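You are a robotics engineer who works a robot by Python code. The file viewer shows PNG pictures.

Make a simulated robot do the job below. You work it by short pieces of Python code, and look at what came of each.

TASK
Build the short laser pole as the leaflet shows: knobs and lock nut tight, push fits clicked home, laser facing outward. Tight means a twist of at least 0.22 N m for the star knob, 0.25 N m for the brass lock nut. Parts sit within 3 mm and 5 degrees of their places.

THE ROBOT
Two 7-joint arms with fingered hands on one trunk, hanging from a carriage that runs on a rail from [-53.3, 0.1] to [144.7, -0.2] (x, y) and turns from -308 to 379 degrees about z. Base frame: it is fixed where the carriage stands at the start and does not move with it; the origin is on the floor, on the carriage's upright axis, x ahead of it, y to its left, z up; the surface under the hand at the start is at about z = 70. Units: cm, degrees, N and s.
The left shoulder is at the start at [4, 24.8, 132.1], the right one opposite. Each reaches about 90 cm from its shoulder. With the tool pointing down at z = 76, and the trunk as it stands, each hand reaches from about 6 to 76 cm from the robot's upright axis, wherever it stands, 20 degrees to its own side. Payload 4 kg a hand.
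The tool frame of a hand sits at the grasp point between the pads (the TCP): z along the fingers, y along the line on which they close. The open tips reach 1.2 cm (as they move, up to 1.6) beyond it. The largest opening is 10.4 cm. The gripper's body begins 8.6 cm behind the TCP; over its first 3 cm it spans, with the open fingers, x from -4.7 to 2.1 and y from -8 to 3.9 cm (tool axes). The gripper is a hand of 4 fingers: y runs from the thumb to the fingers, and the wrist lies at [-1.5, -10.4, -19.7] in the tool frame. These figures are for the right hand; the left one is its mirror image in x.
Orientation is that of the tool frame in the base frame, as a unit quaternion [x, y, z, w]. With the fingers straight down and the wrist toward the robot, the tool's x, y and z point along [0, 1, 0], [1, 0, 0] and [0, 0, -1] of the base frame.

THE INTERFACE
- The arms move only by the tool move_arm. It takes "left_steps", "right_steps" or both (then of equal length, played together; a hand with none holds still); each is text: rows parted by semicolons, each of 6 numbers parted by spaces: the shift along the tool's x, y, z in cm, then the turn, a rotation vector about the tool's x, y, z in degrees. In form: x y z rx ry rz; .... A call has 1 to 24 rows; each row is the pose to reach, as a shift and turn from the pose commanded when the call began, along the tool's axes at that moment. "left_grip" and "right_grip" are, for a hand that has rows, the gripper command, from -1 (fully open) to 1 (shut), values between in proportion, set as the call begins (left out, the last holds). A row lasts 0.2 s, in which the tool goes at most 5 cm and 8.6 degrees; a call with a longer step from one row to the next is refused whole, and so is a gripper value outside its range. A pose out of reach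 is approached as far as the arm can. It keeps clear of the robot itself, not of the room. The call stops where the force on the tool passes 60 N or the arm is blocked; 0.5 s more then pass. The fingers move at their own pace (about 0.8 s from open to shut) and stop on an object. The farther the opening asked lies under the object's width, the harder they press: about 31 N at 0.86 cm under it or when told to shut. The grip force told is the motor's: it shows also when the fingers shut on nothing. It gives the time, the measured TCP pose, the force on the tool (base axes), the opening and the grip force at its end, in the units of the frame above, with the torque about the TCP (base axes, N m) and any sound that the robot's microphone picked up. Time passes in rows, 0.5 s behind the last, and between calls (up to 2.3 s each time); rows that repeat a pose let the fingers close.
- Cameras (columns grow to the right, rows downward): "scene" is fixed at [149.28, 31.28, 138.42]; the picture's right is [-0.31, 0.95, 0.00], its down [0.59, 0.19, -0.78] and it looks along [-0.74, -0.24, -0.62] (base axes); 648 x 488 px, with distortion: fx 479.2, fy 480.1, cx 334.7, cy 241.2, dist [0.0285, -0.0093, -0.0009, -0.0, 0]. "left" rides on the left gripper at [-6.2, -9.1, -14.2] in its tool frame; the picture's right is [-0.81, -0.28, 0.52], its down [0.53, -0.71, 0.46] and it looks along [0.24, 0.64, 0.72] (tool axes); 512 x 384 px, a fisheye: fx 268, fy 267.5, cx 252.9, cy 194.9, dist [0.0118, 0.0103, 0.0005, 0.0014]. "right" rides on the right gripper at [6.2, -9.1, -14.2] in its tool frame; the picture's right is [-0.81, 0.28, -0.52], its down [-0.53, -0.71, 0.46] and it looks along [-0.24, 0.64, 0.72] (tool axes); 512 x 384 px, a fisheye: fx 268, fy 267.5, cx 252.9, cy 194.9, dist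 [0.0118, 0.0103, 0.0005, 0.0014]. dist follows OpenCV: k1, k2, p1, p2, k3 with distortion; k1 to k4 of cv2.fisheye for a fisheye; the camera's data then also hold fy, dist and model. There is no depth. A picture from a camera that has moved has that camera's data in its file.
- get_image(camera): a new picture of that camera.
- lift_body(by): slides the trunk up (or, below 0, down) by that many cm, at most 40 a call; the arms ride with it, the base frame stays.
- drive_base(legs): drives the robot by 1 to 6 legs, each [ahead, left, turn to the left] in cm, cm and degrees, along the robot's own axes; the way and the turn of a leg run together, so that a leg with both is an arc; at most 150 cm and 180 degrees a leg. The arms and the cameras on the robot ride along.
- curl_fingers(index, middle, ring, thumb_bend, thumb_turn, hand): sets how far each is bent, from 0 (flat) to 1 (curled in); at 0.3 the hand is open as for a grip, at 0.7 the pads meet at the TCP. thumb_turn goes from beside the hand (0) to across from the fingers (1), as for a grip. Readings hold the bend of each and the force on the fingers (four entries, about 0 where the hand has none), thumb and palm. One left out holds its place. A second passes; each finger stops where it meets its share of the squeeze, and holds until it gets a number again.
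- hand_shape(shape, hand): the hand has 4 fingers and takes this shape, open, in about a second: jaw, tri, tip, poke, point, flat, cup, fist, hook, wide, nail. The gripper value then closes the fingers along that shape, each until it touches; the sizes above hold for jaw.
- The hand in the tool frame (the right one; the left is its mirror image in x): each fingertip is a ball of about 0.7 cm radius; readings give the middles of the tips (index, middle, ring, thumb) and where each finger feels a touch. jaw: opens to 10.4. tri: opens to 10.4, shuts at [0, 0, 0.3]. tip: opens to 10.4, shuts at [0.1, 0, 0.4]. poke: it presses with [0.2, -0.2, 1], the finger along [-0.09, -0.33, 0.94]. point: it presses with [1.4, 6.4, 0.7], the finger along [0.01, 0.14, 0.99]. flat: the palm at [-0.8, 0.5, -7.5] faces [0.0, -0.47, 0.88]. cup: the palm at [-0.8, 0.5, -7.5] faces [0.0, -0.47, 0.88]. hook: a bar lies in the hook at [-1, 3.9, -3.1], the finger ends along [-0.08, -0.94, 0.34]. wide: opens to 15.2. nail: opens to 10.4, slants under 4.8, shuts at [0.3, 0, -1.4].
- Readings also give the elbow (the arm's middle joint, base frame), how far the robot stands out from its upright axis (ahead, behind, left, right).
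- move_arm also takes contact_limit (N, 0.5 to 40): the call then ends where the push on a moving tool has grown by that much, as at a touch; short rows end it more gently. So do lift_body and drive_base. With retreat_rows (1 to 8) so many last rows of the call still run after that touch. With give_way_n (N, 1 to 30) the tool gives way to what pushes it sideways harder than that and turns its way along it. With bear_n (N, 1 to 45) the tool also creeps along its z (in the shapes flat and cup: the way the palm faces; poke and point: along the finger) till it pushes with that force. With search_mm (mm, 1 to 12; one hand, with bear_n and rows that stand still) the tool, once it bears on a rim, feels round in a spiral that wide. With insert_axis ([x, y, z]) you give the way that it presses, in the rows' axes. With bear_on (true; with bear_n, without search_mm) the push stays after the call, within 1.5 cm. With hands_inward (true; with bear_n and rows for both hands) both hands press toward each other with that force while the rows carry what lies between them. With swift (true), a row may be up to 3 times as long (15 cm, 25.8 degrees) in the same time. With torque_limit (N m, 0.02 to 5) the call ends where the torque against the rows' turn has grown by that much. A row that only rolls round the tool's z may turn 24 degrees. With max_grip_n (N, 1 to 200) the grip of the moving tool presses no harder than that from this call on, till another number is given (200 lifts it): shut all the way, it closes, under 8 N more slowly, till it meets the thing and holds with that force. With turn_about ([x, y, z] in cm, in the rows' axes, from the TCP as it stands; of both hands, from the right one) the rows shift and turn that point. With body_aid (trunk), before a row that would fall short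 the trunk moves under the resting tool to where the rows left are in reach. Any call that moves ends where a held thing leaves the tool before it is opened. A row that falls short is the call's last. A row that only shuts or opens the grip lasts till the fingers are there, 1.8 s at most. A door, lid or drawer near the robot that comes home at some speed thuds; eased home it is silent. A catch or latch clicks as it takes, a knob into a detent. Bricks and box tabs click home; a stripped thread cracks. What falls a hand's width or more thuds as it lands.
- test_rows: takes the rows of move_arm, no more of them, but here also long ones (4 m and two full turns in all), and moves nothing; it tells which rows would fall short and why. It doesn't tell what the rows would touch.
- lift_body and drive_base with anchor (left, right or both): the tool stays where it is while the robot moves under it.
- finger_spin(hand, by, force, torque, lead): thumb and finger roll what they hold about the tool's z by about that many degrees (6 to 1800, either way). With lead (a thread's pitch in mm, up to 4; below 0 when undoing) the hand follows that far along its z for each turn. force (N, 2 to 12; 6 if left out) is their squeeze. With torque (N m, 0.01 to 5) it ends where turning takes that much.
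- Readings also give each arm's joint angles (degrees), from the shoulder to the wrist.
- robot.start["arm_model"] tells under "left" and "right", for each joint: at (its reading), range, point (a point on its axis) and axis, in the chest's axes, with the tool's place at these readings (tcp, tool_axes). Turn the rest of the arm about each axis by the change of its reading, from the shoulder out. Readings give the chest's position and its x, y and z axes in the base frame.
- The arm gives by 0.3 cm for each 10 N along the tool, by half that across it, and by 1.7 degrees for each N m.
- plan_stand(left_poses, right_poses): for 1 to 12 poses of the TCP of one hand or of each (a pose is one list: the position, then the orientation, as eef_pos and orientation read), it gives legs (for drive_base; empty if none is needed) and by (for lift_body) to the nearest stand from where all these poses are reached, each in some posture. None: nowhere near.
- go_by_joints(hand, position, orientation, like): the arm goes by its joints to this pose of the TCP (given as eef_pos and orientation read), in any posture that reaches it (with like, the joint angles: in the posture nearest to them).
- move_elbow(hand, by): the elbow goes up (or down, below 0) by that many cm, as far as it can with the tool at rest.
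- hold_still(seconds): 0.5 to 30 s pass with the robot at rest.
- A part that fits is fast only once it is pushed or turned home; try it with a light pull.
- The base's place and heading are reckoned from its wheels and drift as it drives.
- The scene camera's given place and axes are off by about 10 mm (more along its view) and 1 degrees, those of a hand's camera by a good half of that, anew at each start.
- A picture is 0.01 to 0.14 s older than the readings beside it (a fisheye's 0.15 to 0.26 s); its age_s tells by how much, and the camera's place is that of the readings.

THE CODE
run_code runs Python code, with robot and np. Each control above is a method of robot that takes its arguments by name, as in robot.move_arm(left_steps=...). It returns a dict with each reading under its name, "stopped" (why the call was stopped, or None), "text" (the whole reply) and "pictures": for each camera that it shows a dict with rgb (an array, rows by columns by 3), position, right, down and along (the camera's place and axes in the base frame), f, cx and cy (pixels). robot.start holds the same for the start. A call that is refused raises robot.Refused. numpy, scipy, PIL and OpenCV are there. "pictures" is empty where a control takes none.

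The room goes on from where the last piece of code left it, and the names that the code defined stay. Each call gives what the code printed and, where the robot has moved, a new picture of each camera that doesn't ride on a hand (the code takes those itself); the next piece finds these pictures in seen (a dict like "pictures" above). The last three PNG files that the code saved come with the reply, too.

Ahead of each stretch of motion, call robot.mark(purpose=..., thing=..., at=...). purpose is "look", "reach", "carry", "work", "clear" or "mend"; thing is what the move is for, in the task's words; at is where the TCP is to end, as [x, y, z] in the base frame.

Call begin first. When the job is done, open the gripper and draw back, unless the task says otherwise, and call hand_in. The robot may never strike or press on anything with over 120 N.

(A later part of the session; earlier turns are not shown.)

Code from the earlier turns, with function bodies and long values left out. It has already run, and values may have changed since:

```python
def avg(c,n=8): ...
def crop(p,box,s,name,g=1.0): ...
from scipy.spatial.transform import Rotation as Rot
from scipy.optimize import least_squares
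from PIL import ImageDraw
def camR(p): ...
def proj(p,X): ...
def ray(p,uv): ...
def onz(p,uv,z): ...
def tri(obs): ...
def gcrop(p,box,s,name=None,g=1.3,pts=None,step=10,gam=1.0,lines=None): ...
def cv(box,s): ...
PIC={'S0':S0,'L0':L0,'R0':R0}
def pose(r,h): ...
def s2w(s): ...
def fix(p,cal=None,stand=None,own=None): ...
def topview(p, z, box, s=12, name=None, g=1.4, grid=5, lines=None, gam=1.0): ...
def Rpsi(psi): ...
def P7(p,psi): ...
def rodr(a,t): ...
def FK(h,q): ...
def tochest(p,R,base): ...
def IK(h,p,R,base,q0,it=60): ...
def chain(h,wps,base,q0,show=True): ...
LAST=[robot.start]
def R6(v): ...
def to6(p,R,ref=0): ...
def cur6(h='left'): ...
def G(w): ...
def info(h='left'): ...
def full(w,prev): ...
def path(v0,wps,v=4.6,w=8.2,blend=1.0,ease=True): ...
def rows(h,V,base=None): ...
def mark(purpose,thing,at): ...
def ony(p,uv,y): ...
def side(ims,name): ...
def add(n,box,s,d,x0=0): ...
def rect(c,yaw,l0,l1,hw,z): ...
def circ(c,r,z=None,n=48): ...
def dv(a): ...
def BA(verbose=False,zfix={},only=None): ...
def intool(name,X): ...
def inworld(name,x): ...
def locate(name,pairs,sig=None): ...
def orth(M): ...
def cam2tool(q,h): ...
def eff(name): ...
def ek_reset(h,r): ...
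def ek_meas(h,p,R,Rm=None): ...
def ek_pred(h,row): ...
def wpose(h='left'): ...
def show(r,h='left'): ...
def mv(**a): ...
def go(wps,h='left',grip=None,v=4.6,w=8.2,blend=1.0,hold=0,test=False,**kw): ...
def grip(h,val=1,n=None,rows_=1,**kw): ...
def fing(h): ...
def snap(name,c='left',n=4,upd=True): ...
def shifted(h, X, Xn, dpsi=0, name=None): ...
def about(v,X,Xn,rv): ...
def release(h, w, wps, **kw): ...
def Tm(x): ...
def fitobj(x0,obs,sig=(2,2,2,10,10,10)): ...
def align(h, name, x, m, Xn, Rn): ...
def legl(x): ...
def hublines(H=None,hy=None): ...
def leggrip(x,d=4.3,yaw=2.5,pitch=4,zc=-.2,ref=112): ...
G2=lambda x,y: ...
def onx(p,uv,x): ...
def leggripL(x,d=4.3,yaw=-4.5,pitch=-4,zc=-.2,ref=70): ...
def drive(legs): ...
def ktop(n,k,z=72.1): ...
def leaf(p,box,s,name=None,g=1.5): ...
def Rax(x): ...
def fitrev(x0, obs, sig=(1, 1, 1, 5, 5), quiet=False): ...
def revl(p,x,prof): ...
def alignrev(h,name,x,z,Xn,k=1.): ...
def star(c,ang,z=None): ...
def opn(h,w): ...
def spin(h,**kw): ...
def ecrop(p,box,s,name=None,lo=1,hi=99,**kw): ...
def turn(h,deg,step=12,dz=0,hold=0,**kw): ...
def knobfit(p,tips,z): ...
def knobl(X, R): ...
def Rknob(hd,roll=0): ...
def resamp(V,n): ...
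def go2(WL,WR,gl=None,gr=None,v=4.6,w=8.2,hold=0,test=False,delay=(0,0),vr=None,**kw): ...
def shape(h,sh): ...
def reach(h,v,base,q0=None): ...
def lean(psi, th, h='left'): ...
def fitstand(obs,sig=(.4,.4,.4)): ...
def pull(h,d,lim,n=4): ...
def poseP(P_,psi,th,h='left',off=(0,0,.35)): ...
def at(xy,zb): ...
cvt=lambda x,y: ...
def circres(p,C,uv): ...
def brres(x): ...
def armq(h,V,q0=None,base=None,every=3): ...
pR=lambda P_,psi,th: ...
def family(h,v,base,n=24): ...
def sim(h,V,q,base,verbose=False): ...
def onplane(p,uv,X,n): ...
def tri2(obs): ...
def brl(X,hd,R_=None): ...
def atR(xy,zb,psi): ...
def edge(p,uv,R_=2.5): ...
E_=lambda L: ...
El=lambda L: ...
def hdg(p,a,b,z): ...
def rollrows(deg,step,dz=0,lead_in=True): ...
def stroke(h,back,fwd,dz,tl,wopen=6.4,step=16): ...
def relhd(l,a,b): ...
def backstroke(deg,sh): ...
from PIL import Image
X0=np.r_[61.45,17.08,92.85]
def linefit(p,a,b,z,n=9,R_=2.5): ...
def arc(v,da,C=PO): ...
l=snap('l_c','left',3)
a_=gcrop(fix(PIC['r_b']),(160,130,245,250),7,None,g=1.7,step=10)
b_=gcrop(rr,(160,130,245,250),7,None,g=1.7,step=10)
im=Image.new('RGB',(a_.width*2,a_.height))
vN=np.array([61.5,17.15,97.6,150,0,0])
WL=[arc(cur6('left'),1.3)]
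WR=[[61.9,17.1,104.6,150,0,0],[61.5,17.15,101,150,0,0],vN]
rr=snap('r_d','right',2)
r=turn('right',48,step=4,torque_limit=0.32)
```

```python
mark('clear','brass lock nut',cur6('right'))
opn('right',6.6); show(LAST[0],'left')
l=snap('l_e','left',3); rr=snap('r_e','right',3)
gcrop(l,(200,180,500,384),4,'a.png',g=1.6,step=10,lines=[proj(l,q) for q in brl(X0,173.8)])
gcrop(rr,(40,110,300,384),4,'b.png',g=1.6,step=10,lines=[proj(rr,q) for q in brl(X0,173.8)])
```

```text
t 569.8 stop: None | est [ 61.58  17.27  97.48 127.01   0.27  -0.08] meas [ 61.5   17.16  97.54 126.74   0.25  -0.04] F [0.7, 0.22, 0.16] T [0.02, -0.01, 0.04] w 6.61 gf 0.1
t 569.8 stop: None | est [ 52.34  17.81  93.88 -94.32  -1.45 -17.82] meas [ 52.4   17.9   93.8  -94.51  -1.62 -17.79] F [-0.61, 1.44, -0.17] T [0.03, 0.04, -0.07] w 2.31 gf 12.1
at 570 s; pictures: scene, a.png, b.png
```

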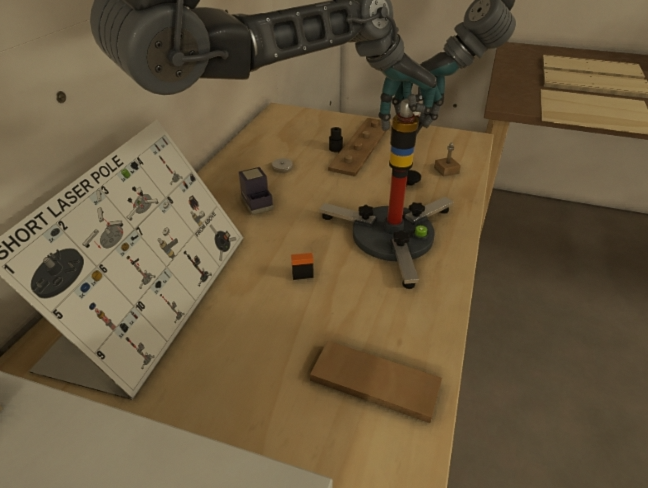

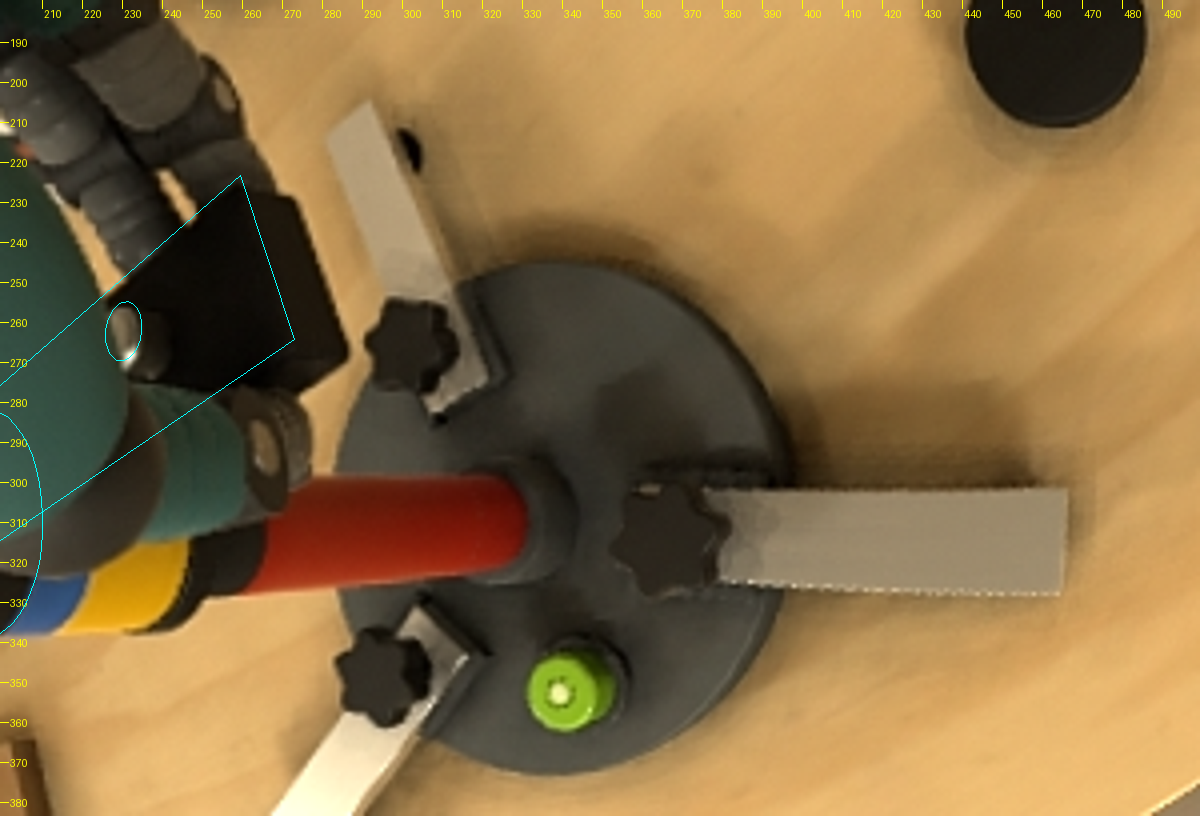

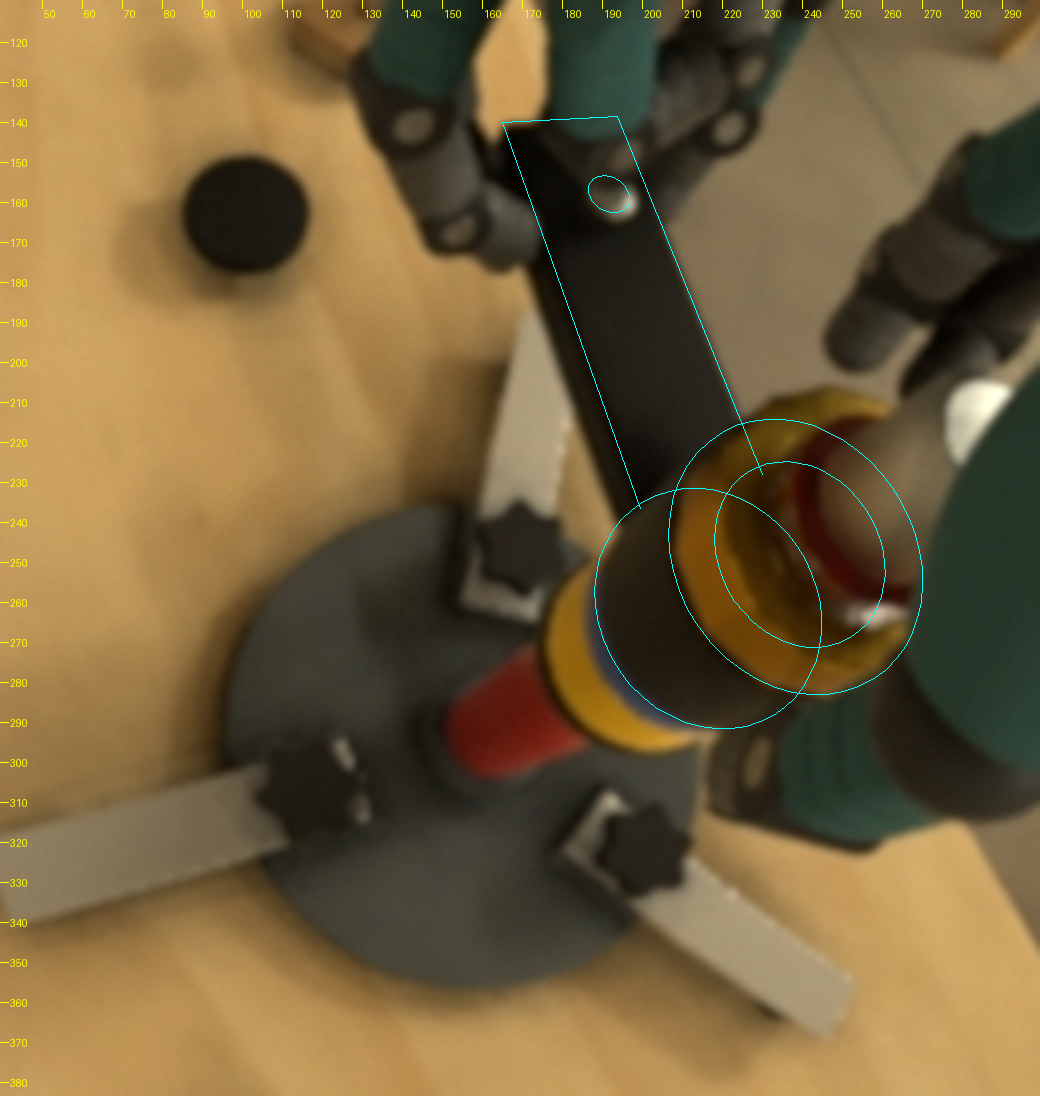

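```python
print('R arm',linefit(rr,(224,215),(208,175),94.17),linefit(rr,(193,236),(173,183),92.85))
print('R legB',linefit(rr,(100,302),(45,317.5),72.6),linefit(rr,(100,324),(52,339),72.6))
print('R legA',linefit(rr,(216,328),(249,352),72.6),linefit(rr,(205,341),(225,355),72.6))
print('R legC',linefit(rr,(159.5,232),(168,196),72.6))
print('L legC',linefit(l,(385,302),(460,301.5),72.6),linefit(l,(385,325),(460,328),72.6))
print('L arm',linefit(l,(229,250.5),(258,227),94.17))
print(list(PIC.keys()))
la=fix(PIC['l_a'])
gcrop(la,(295,95,340,135),18,'a.png',g=1.6,step=5)
gcrop(la,(355,185,405,235),16,'b.png',g=1.8,step=5)
Image.open('leaf.png').size
```

```text
R arm (173.29, -1.36, 0.01) (173.52, 1.4, 0.009)
R legB (264.15, -1.5, 0.024) (263.45, 1.53, 0.01)
R legA (23.24, 1.7, 0.038) (24.32, -1.52, 0.019)
R legC (143.31, 1.59, 0.018)
L legC (143.94, 1.29, 0.013) (143.85, -1.55, 0.037)
L arm (174.57, 1.31, 0.055)
['S0', 'L0', 'R0', 'L1', 'L2', 'R2', 'R3', 'R4', 'S4', 'R5', 'S5', 'R6', 'S6', 'R7', 'S7', 'R8', 'S8', 'R9', 'R10', 'S10', 'R11', 'S11', 'R12', 'S12', 'R13', 'S13', 'R14', 'S14', 'R15', 'S15', 'R16', 'S16', 'R17', 'S17', 'R18', 'S18', 'R19', 'S19', 'R20', 'S20', 'R21', 'S21', 'R22', 'S22', 'R23', 'S23', 'R24', 'S24', 'L25', 'L26', 'L27', 'S27', 'L28', 'S28', 'L29', 'L30', 'L31', 'L32', 'S32', 'L33', 'S33', 'L34', 'L35', 'L36', 'L37', 'S37', 'L38', 'S38', 'L39', 'S39', 'R39', 'L40', 'L41', 'L42', 'S42', 'L43', 'S43', 'L44', 'S44', 'S45', 'L46', 'S46', 's_c0', 'l_c0', 'S47', 'S48', 'L48', 'S49', 'L49', 'L50', 'L51', 'S51', 'L52', 'L53', 'S53', 'S54', 'S55', 'L55', 'S56', 'L56', 'L57', 'L58', 'S58', 'L59', 'R60', 'L60', 'S60', 'R61', 'L61', 'R62', 'S62', 'S63', 'S64', 'R64', 'R65', 'L66', 'R66', 'S66', 'L67', 'S67', 'L68', 'S68', 'L69', 'S69', 'S70', 'L71', 'S71', 'L72',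 'S72', 'S73', 'L74', 'S74', 'L75', 'L76', 'S76', 'L77', 'S77', 'L78', 'S78', 'L79', 'S79', 'S80', 'L81', 'S81', 'L82', 'L83', 'L84', 'S84', 'S85', 'L85', 'S86', 'L86', 'L87', 'S87', 'L88', 'L89', 'L90', 'R90', 'S90', 'R91', 'S91', 'R92', 'S92', 'R93', 'S93', 'R94', 'R95', 'S95', 'L95', 'R96', 'S96', 'L96', 'L97', 'S97', 'L98', 'S98', 'L99', 'S99', 'S100', 'L100', 'S101', 'L101', 'S102', 'L102', 'S103', 'L103', 'S104', 'L104', 's_a', 'l_a', 'l_b', 's_b', 'r_b', 'l_c', 'r_c', 'r_d', 'l_e', 'r_e']
at 570 s; pictures: a.png, b.png
```

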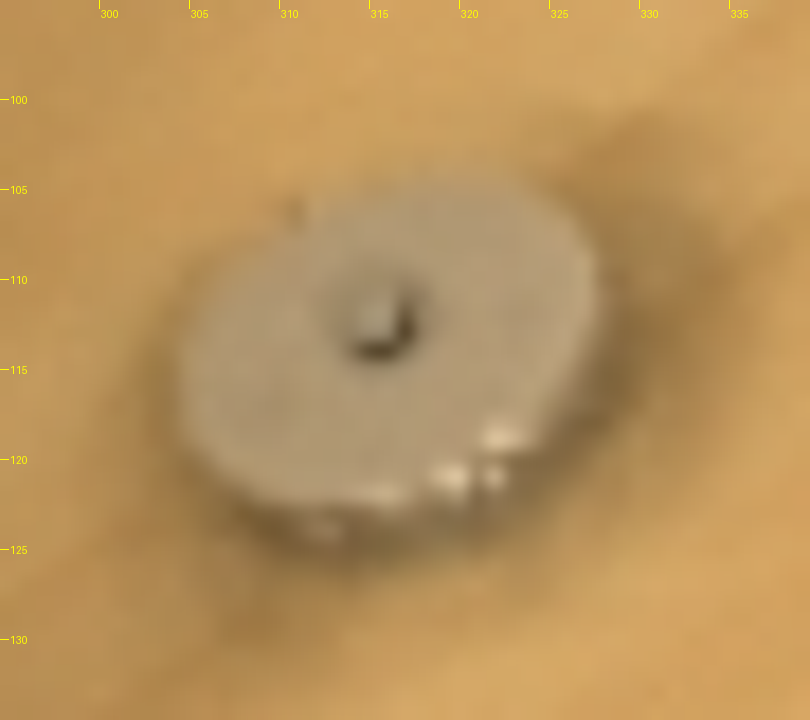

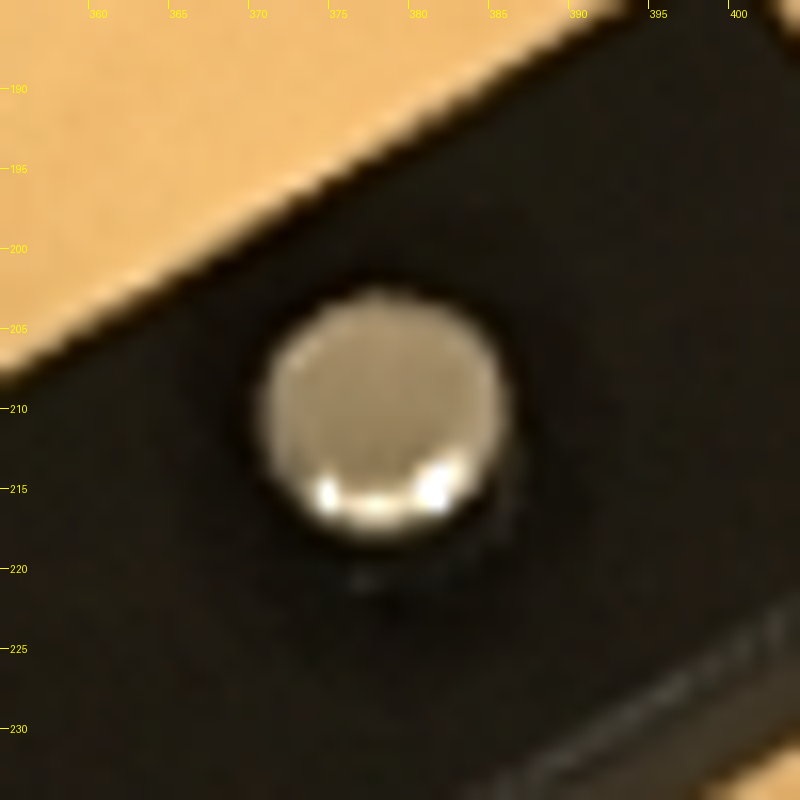

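View /workdir/runs/start0/leaf.png

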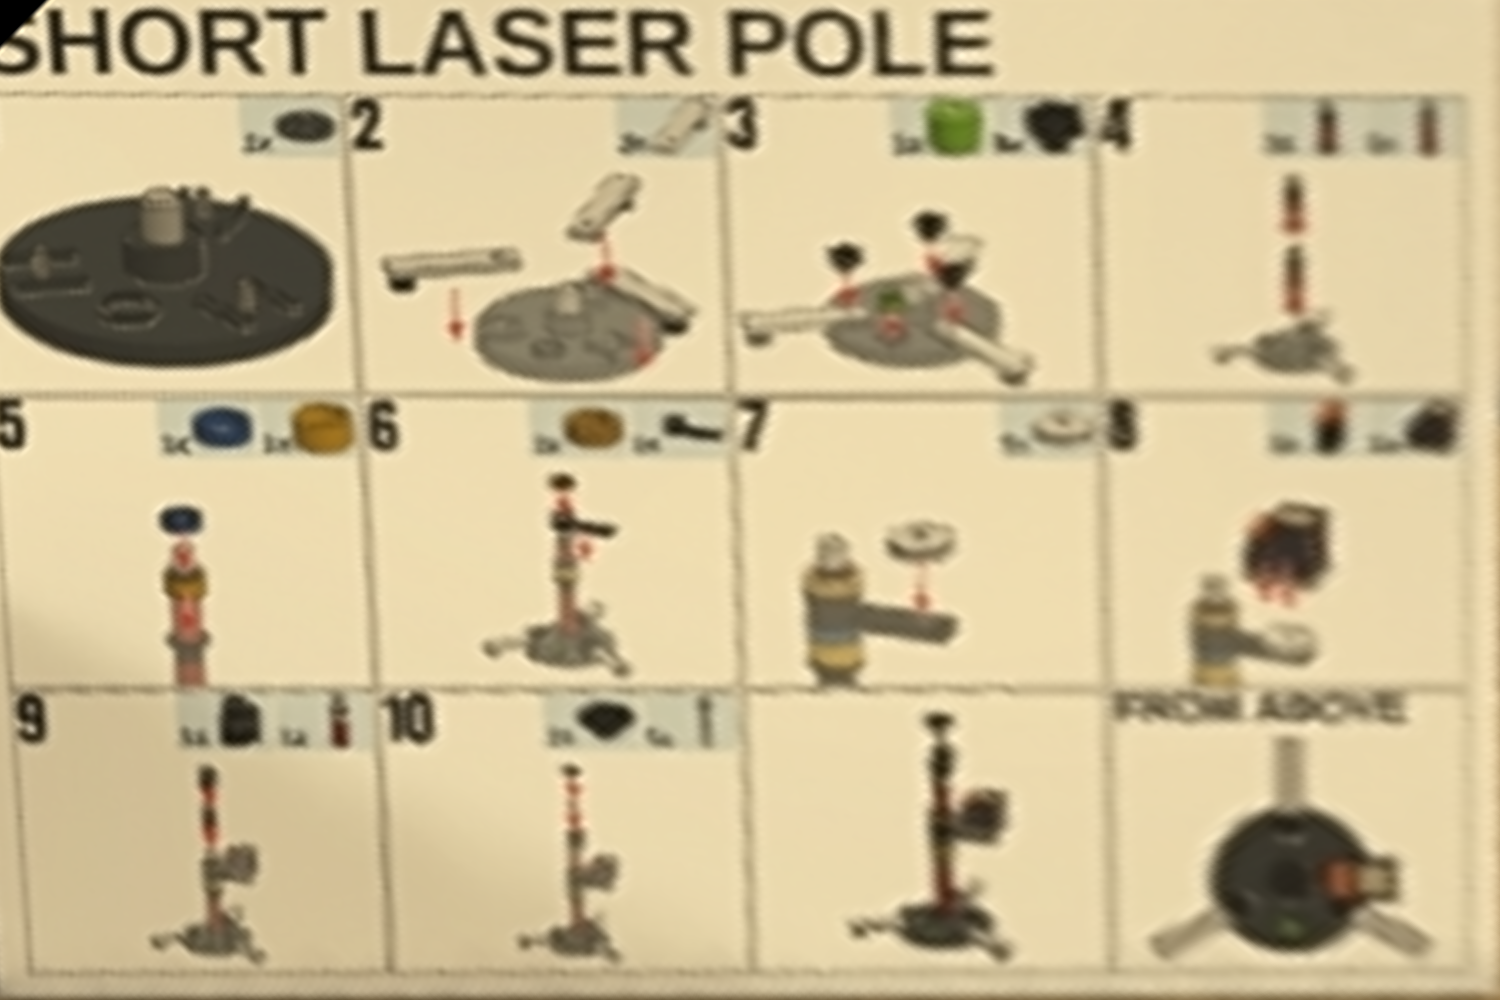

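```python
def views(X,minpx=0,top=12):
    out=[]
    for k,p0 in PIC.items():
        try: p=fix(p0)
        except Exception as e: continue
        d=np.array(X)-p['position']; 
        if d@p['along']<0.35*np.linalg.norm(d): continue
        uv=proj(p,np.array([X]))[0]; H,W_=p['rgb'].shape[:2]
        if 15<uv[0]<W_-15 and 15<uv[1]<H-15: out.append((round(p['f']/np.linalg.norm(d),1),k,uv.round(0),p['position'].round(0)))
    out.sort(key=lambda a:-a[0]); return out[:top]
def sheet(X,vs,name,half=5,cell=300,cols=4,g=1.5,lines=None):
    im=Image.new('RGB',(cell*cols,cell*int(np.ceil(len(vs)/cols))))
    for i,(sc,k,uv,_) in enumerate(vs):
        p=fix(PIC[k]); hp=int(half*sc); b=(int(uv[0])-hp,int(uv[1])-hp,int(uv[0])+hp,int(uv[1])+hp)
        c=gcrop(p,b,cell/(2*hp),None,g=g,step=0,lines=None if lines is None else [proj(p,q) for q in lines]); ImageDraw.Draw(c).text((3,3),k,fill=(255,255,0)); im.paste(c,((i%cols)*cell,(i//cols)*cell))
    im.save(name)
vs=views([41.6,-18.4,71],top=16); [print(v) for v in vs]; sheet([41.6,-18.4,71],vs,'a.png')
vs2=views([59.5,-17,74.5],top=20); [print(v) for v in vs2]; sheet([59.5,-17,74.5],vs2,'b.png',half=8,cols=5,cell=270,g=1.9)
```

```text
(np.float64(6.4), 'L53', array([378.,  29.]), array([53., 17., 91.]))
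(np.float64(6.4), 'L57', array([333.,  17.]), array([55., 18., 88.]))
(np.float64(6.3), 'L28', array([ 87., 260.]), array([69., 10., 87.]))
(np.float64(6.3), 'L29', array([ 80., 257.]), array([69., 10., 86.]))
(np.float64(6.2), 'L27', array([ 84., 269.]), array([69.,  9., 89.]))
(np.float64(5.4), 'R0', array([220., 312.]), array([ 30.,  -1., 116.]))
(np.float64(5.1), 'L44', array([210.,  61.]), array([53., 30., 89.]))
(np.float64(5.1), 'L46', array([210.,  62.]), array([52., 30., 89.]))
(np.float64(5.1), 'l_c0', array([210.,  63.]), array([52., 30., 89.]))
(np.float64(5.1), 'L49', array([204.,  64.]), array([53., 30., 88.]))
(np.float64(5.0), 'L48', array([117., 160.]), array([61., 29., 88.]))
(np.float64(5.0), 'L50', array([157., 107.]), array([56., 31., 88.]))
(np.float64(4.9), 'R5', array([231.,  32.]), array([61., 28., 92.]))
(np.float64(4.8), 'l_c', array([309.,  90.]), array([ 44.,  27., 105.]))
(np.float64(4.8), 'l_e', array([312.,  89.]), array([ 43.,  26., 105.]))
(np.float64(4.6), 'l_b', array([292., 102.]), array([ 45.,  29., 105.]))
(np.float64(15.3), 'L75', array([492., 344.]), array([49., -9., 86.]))
(np.float64(12.9), 'L74', array([443., 360.]), array([49., -9., 90.]))
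(np.float64(7.4), 'L56', array([243.,  49.]), array([53., 16., 88.]))
(np.float64(7.3), 'L55', array([246.,  51.]), array([53., 16., 88.]))
(np.float64(7.1), 'L57', array([217.,  67.]), array([55., 18., 88.]))
(np.float64(7.0), 'L53', array([257.,  67.]), array([53., 17., 91.]))
(np.float64(5.6), 'L48', array([ 64., 240.]), array([61., 29., 88.]))
(np.float64(5.6), 'L79', array([463., 299.]), array([ 53.,  19., 104.]))
(np.float64(5.6), 'L86', array([480., 288.]), array([ 54.,  18., 107.]))
(np.float64(5.4), 'L44', array([132., 121.]), array([53., 30., 89.]))
(np.float64(5.4), 'L46', array([132., 122.]), array([52., 30., 89.]))
(np.float64(5.4), 'l_c0', array([132., 123.]), array([52., 30., 89.]))
(np.float64(5.4), 'L49', array([126., 125.]), array([53., 30., 88.]))
(np.float64(5.4), 'L50', array([ 92., 178.]), array([56., 31., 88.]))
(np.float64(5.3), 'R96', array([ 37., 244.]), array([ 70.,  17., 111.]))
(np.float64(5.0), 'R0', array([252., 224.]), array([ 30.,  -1., 116.]))
(np.float64(5.0), 'L85', array([442., 312.]), array([ 54.,  19., 114.]))
(np.float64(4.9), 'L77', array([436., 317.]), array([ 54.,  19., 115.]))
(np.float64(4.9), 'L78', array([434., 316.]), array([ 53.,  19., 115.]))
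(np.float64(4.9), 'L84', array([438., 314.]), array([ 53.,  19., 115.]))
at 570 s; pictures: a.png, b.png
```

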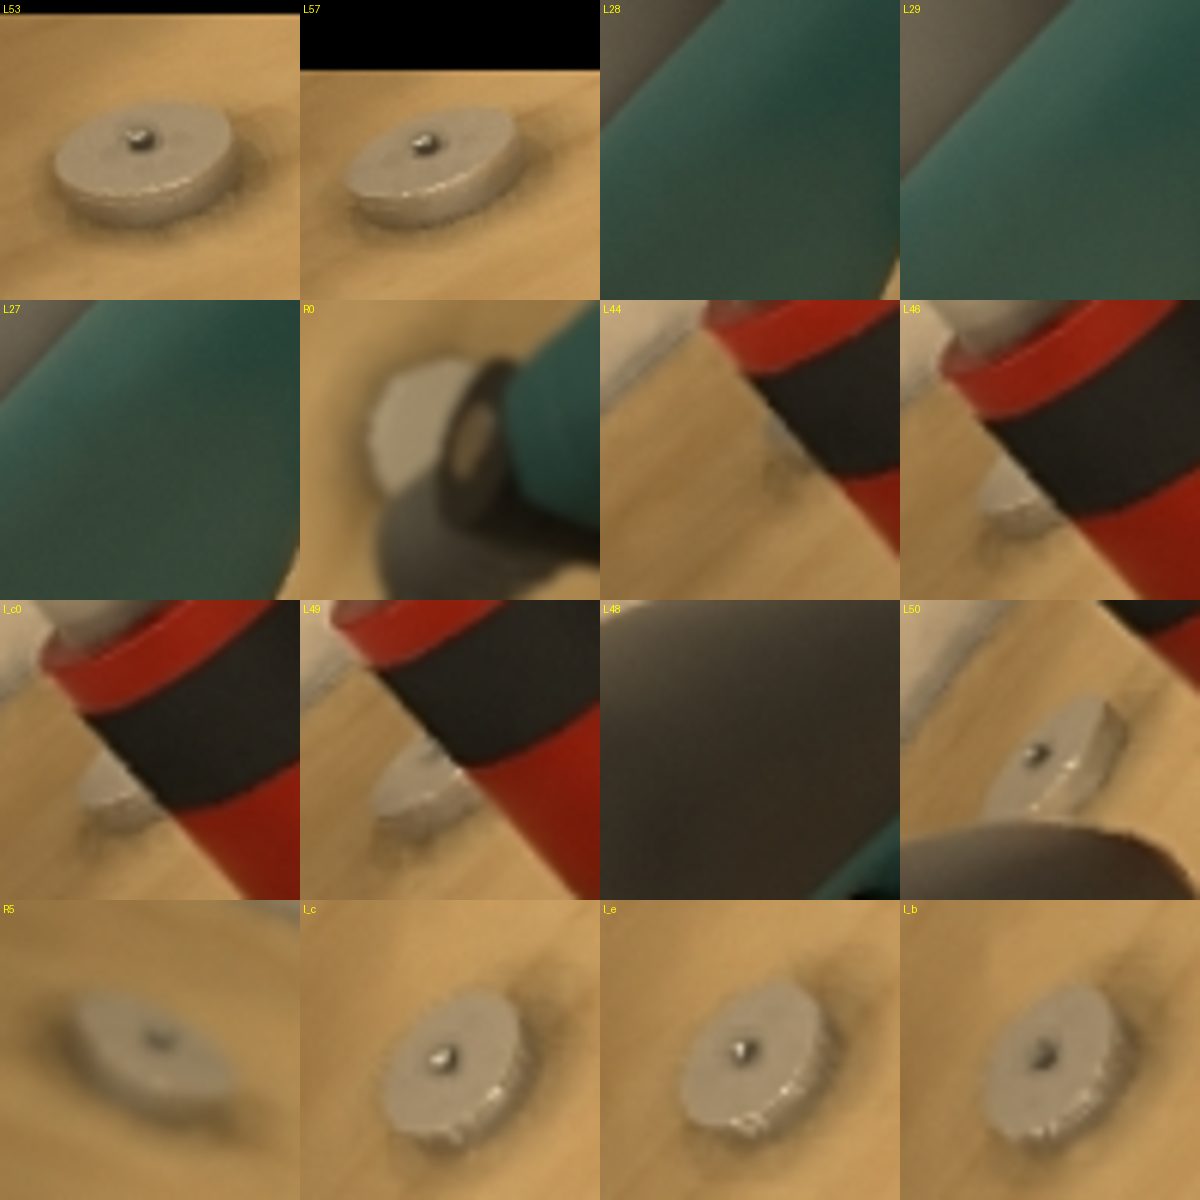

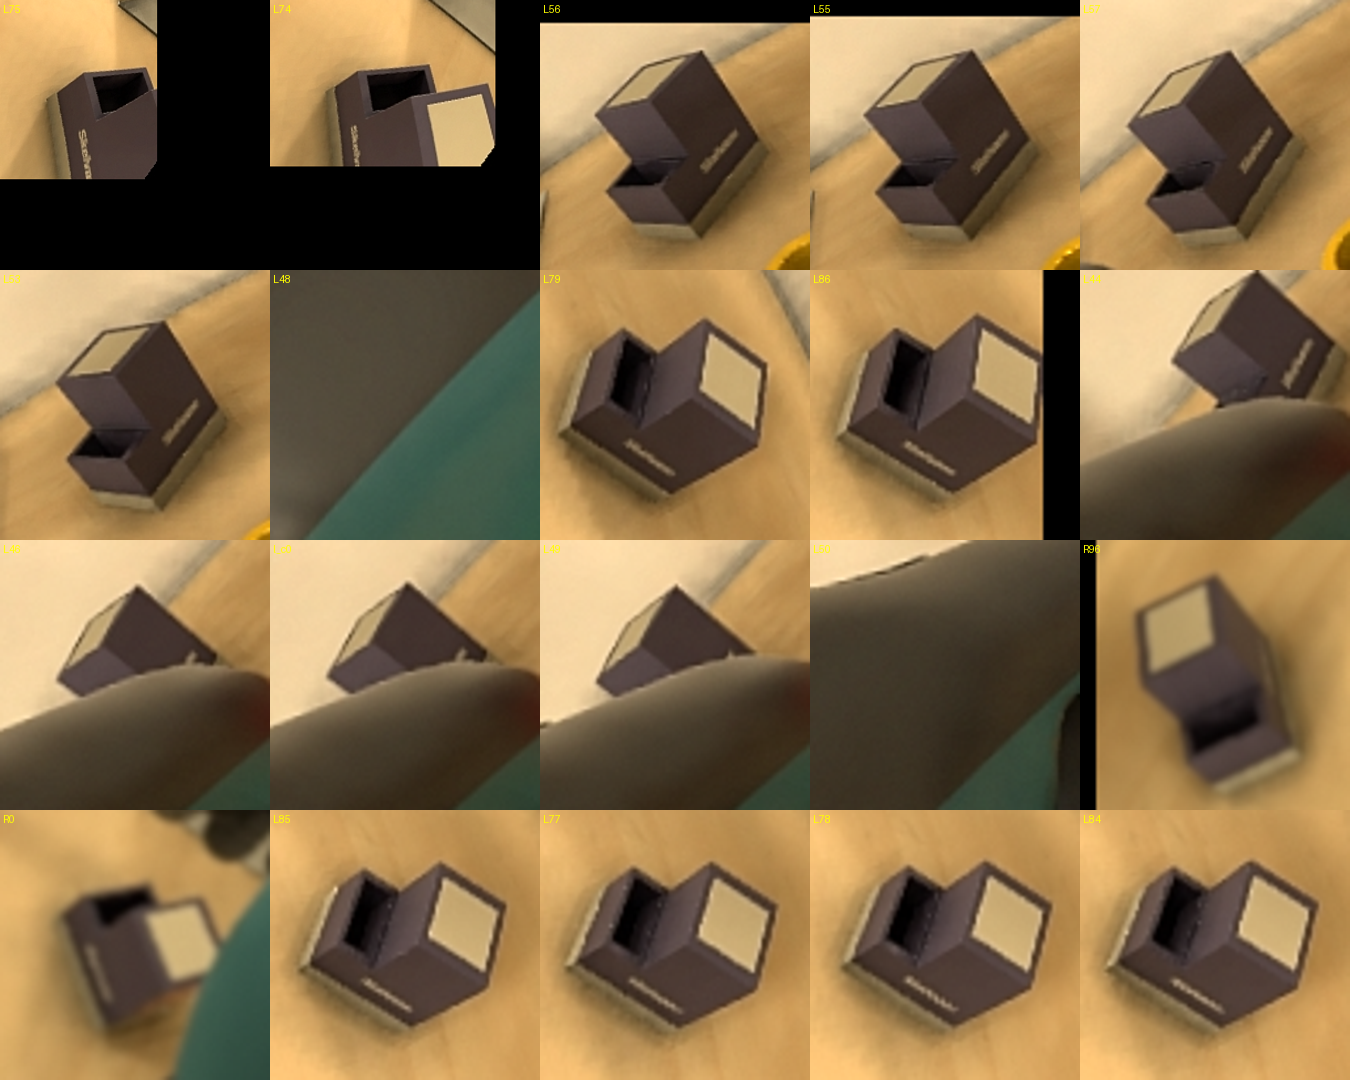

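```python
gcrop(fix(PIC['L79']),(420,255,512,340),12,'a.png',g=2.2,step=5,gam=.8)
gcrop(fix(PIC['L56']),(200,5,290,100),11,'b.png',g=2.2,step=5,gam=.8)
gcrop(fix(PIC['L74']),(380,300,512,384),9,'c.png',g=2.2,step=5,gam=.8)
```

```text
at 570 s; pictures: a.png, b.png, c.png
```

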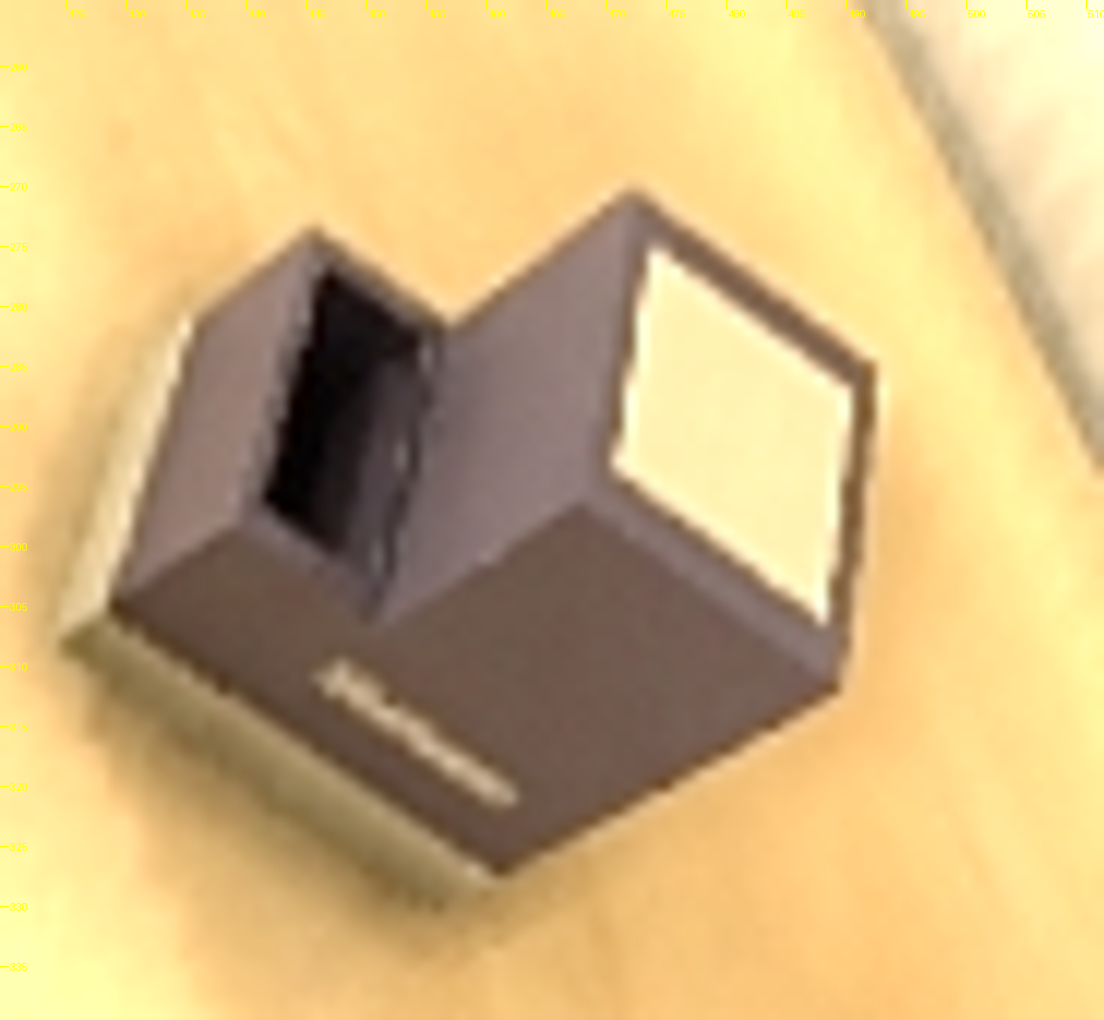

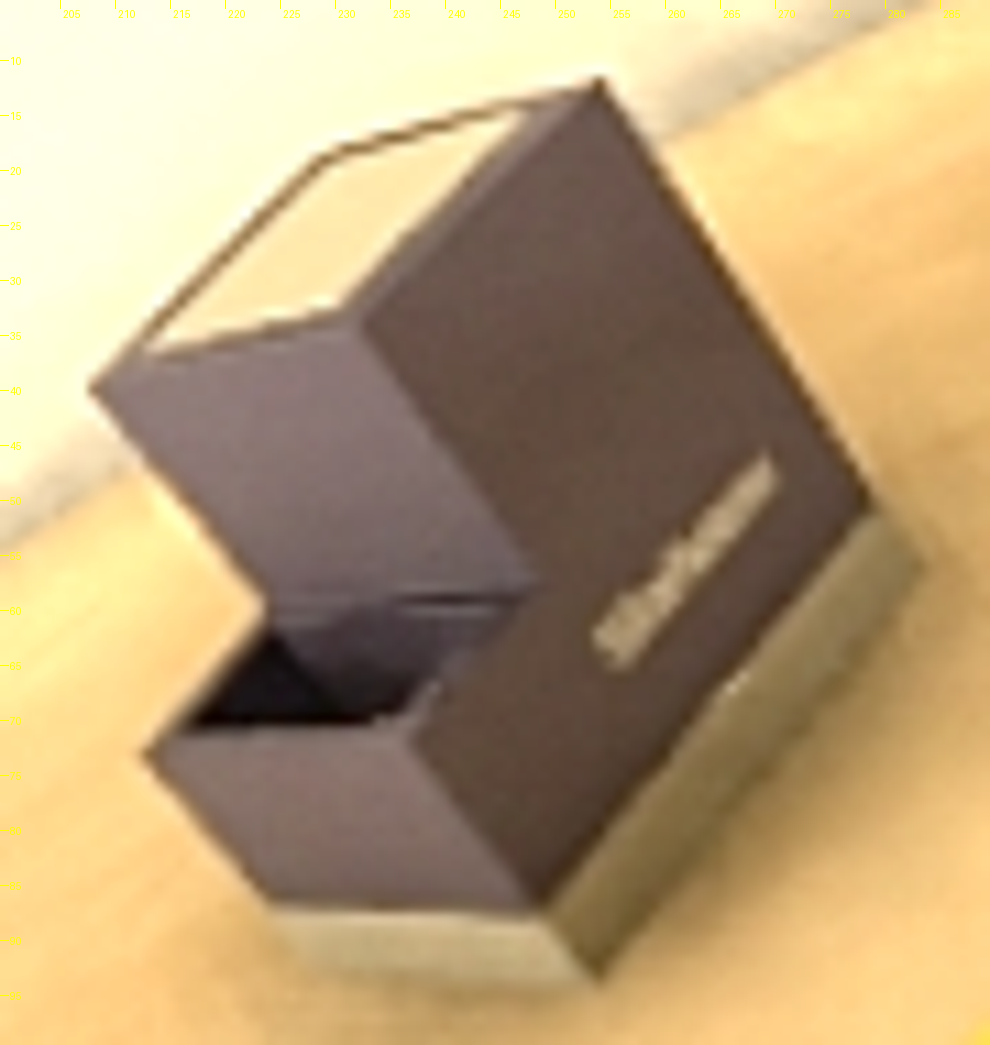

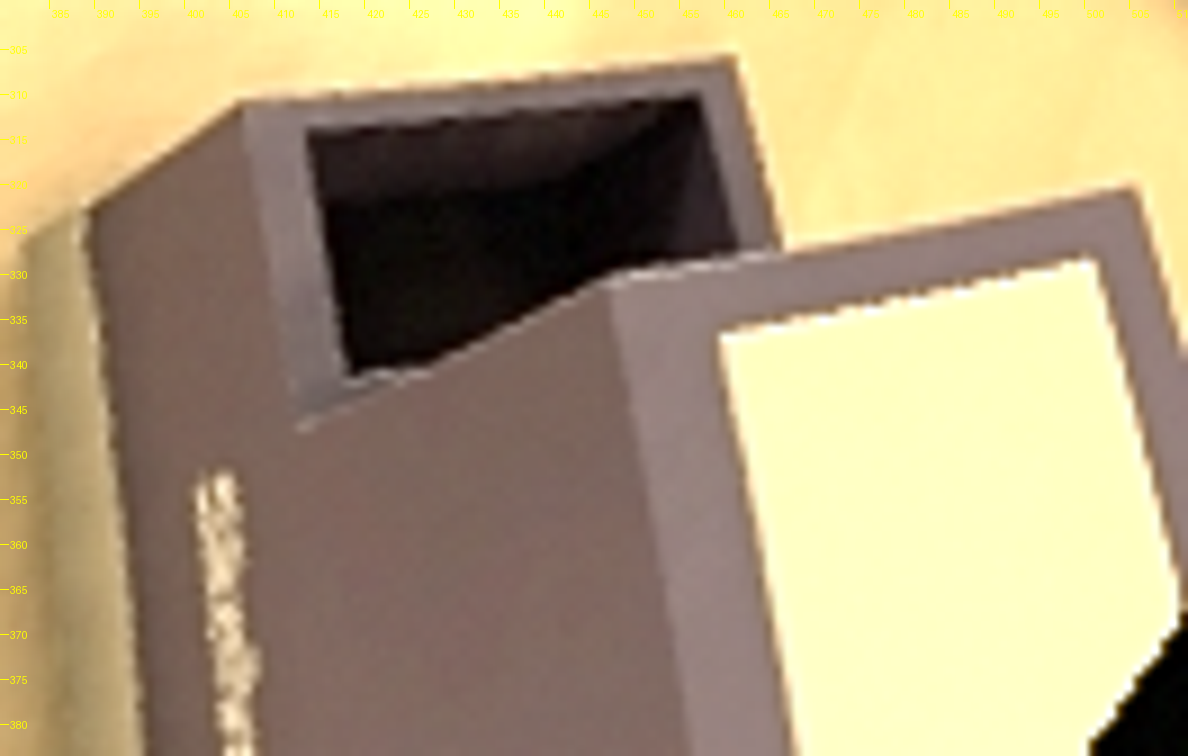

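```python
def LM(d):
    L,Wd,hb,hp,ht,a,u0,u1,wi=d; b=-L/2; f=L/2; w=Wd/2
    return dict(TBL=[a,w,ht],TFL=[f,w,ht],TFR=[f,-w,ht],TBR=[a,-w,ht],RBL=[b,w,hp],RBR=[b,-w,hp],SR=[a,-w,hp],SL=[a,w,hp],BBR=[b,-w,hb],BBL=[b,w,hb],BFR=[f,-w,hb],BFL=[f,w,hb],
                GBR=[b,-w,0],GFR=[f,-w,0],GBL=[b,w,0],GFL=[f,w,0],IBR=[u0,-wi,hp],IBL=[u0,wi,hp],IFR=[u1,-wi,hp],IFL=[u1,wi,hp])
obsL={'L79':dict(TBL=(472.3,270.0),TFL=(492.7,284.9),TFR=(489.6,311.8),TBR=(468.3,296.3),RBL=(445.8,273.3),RBR=(439.9,298.1),SR=(451.0,306.6),SL=(457.4,281.6),BBR=(428.4,304.9),BBL=(435.8,281.2),BFR=(461.1,327.7),GBR=(424.3,308.5),IBR=(441.3,296.4),IBL=(446.6,276.8)),
'L56':dict(TFR=(254.2,11.2),TFL=(228.8,18.4),TBL=(207.5,39.8),TBR=(232.2,33.6),SR=(248.7,57.8),SL=(223.7,59.7),RBL=(212.3,73.2),RBR=(236.3,71.6),BBL=(224.2,87.0),BBR=(248.6,87.7),BFR=(279.5,50.4),GBR=(253.9,94.0),GFR=(283.7,56.3)),
'L74':dict(RBR=(406.3,310.7),RBL=(461.4,305.7),TBR=(447.3,330.6),TBL=(505.6,320.1),SR=(412.6,347.5),BBR=(388.8,322.6),IBR=(413.4,313.8),IBL=(457.2,309.8),IFR=(418.2,341.4))}
PF={k:fix(PIC[k]) for k in obsL}
def rotp(p,w):
    q=dict(p); R=Rot.from_rotvec(np.radians(w)); 
    for k in('right','down','along'): q[k]=R.apply(p[k])
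    return q
def resL(x):
    M=LM(x[4:13]); R=Rot.from_euler('z',x[3],degrees=True); out=[[(x[2]-70)/.05]]
    for i,(k,o) in enumerate(obsL.items()):
        w=x[13+3*i:16+3*i]; p=rotp(PF[k],w); out.append(w/.4)
        out.append((proj(p,x[:3]+R.apply([M[n] for n in o]))-np.array(list(o.values()))).ravel()/.4)
    return np.concatenate(out)
o=least_squares(resL,np.r_[59.8,-17,70,235,7.5,4.6,1.1,4,8,-.8,-3.4,-1.1,1.9,np.zeros(9)],loss='soft_l1',diff_step=1e-5,x_scale='jac')
np.set_printoptions(precision=2,suppress=True)
print(o.x[:4],o.x[4:13],o.x[13:]); print(np.sqrt(np.diag(np.linalg.inv(o.jac.T@o.jac)))[:13]); print((o.fun*.4).round(1))
xL=o.x[:4].copy(); dL=o.x[4:13].copy()
vs3=views([80.8,2.48,73],top=20); [print(v) for v in vs3]; sheet([80.8,2.48,73],vs3,'b.png',half=6,cols=5,cell=270,g=1.9)
```

```text
[ 60.05 -17.32  70.04 224.62] [ 7.48  5.35  1.18  3.96  7.75 -1.05 -3.45 -1.42  2.14] [-0.26 -0.11 -0.12  0.12 -0.11 -0.17 -0.09  0.19 -0.12]
[0.13 0.13 0.06 0.32 0.04 0.05 0.06 0.05 0.05 0.03 0.03 0.04 0.03]
[ 0.3 -0.3 -0.1 -0.1  0.1 -0.1  0.   0.1  0.3  0.1 -0.1 -0.1 -0.  -0.  -0.7  0.1  0.6  0.3  0.  -0.1  0.1  0.5  0.1 -0.  -0.3  0.1 -0.1 -0.3  0.   0.  -0.1
 -0.3  0.1 -0.1 -0.2  0.3  0.1 -0.3 -0.2 -0.3 -0.3 -0.3  0.4  0.4 -0.5  0.1 -0.1 -0.2 -0.2  0.4  0.3 -0.2 -0.2  0.4  0.1  0.1 -0.1 -0.   0.2 -0.2  0.4 -0.1
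  0.2 -0.1  0.4 -0.  -0.4  0.1 -0.1  0.1 -0.2 -0.   0.  -0.3  0.2  0.1  0.1  0.2 -0.  -0.1  0.  -0. ]
(np.float64(11.3), 'L52', array([122., 289.]), array([ 66., -12.,  85.]))
(np.float64(10.4), 'L51', array([151., 295.]), array([ 66., -12.,  88.]))
(np.float64(8.6), 'L41', array([307.,  23.]), array([71., 30., 85.]))
(np.float64(8.3), 'L32', array([426.,  18.]), array([56., 16., 88.]))
(np.float64(8.2), 'L40', array([315.,  45.]), array([71., 30., 88.]))
(np.float64(8.0), 'L57', array([106., 266.]), array([55., 18., 88.]))
(np.float64(7.8), 'L55', array([117., 241.]), array([53., 16., 88.]))
(np.float64(7.8), 'L56', array([111., 240.]), array([53., 16., 88.]))
(np.float64(7.5), 'L53', array([134., 247.]), array([53., 17., 91.]))
(np.float64(7.5), 'L71', array([282., 174.]), array([59., -8., 99.]))
(np.float64(7.5), 'L75', array([381., 101.]), array([49., -9., 86.]))
(np.float64(7.4), 'R9', array([351., 218.]), array([101.,  25.,  92.]))
(np.float64(7.2), 'L69', array([466., 153.]), array([ 59.,   7., 103.]))
(np.float64(7.1), 'L74', array([370., 129.]), array([49., -9., 90.]))
(np.float64(6.6), 'L50', array([ 67., 355.]), array([56., 31., 88.]))
(np.float64(6.4), 'L43', array([231.,  64.]), array([46., 19., 89.]))
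(np.float64(6.4), 'L49', array([ 71., 292.]), array([53., 30., 88.]))
(np.float64(6.3), 'L44', array([ 76., 286.]), array([53., 30., 89.]))
(np.float64(6.3), 'L46', array([ 76., 287.]), array([52., 30., 89.]))
(np.float64(6.3), 'l_c0', array([ 77., 287.]), array([52., 30., 89.]))
at 570 s; pictures: b.png
```

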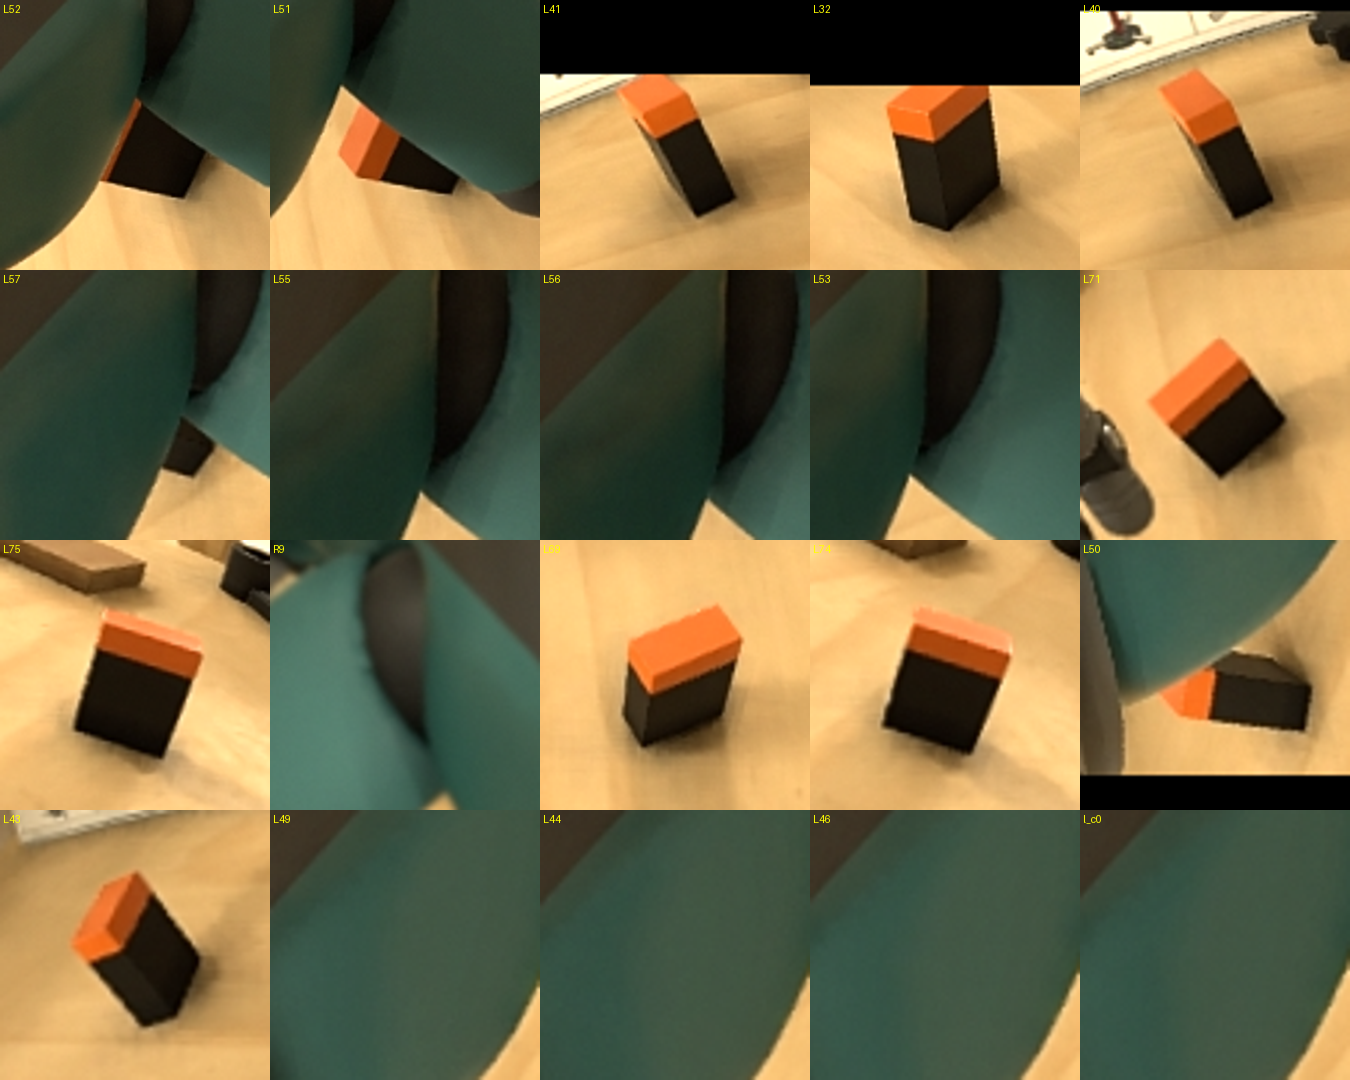

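```python
def multi(items,name,s=10,g=1.7,gam=.8,step=5,cols=2):
    ims=[gcrop(fix(PIC[k]) if isinstance(k,str) else k,b,s,None,g=g,step=step,gam=gam,lines=ln) for k,b,ln in [(i+(None,))[:3] for i in items]]
    w=max(i.width for i in ims); h=max(i.height for i in ims); im=Image.new('RGB',(w*min(cols,len(ims)),h*int(np.ceil(len(ims)/cols))))
    for i,c in enumerate(ims): im.paste(c,((i%cols)*w,(i//cols)*h))
    im.save(name)
multi([('L69',(440,120,500,180)),('L43',(200,35,260,95)),('L40',(285,20,345,80)),('L74',(340,100,400,160))],'a.png',s=10,g=1.5)
```

```text
at 570 s; pictures: a.png
```

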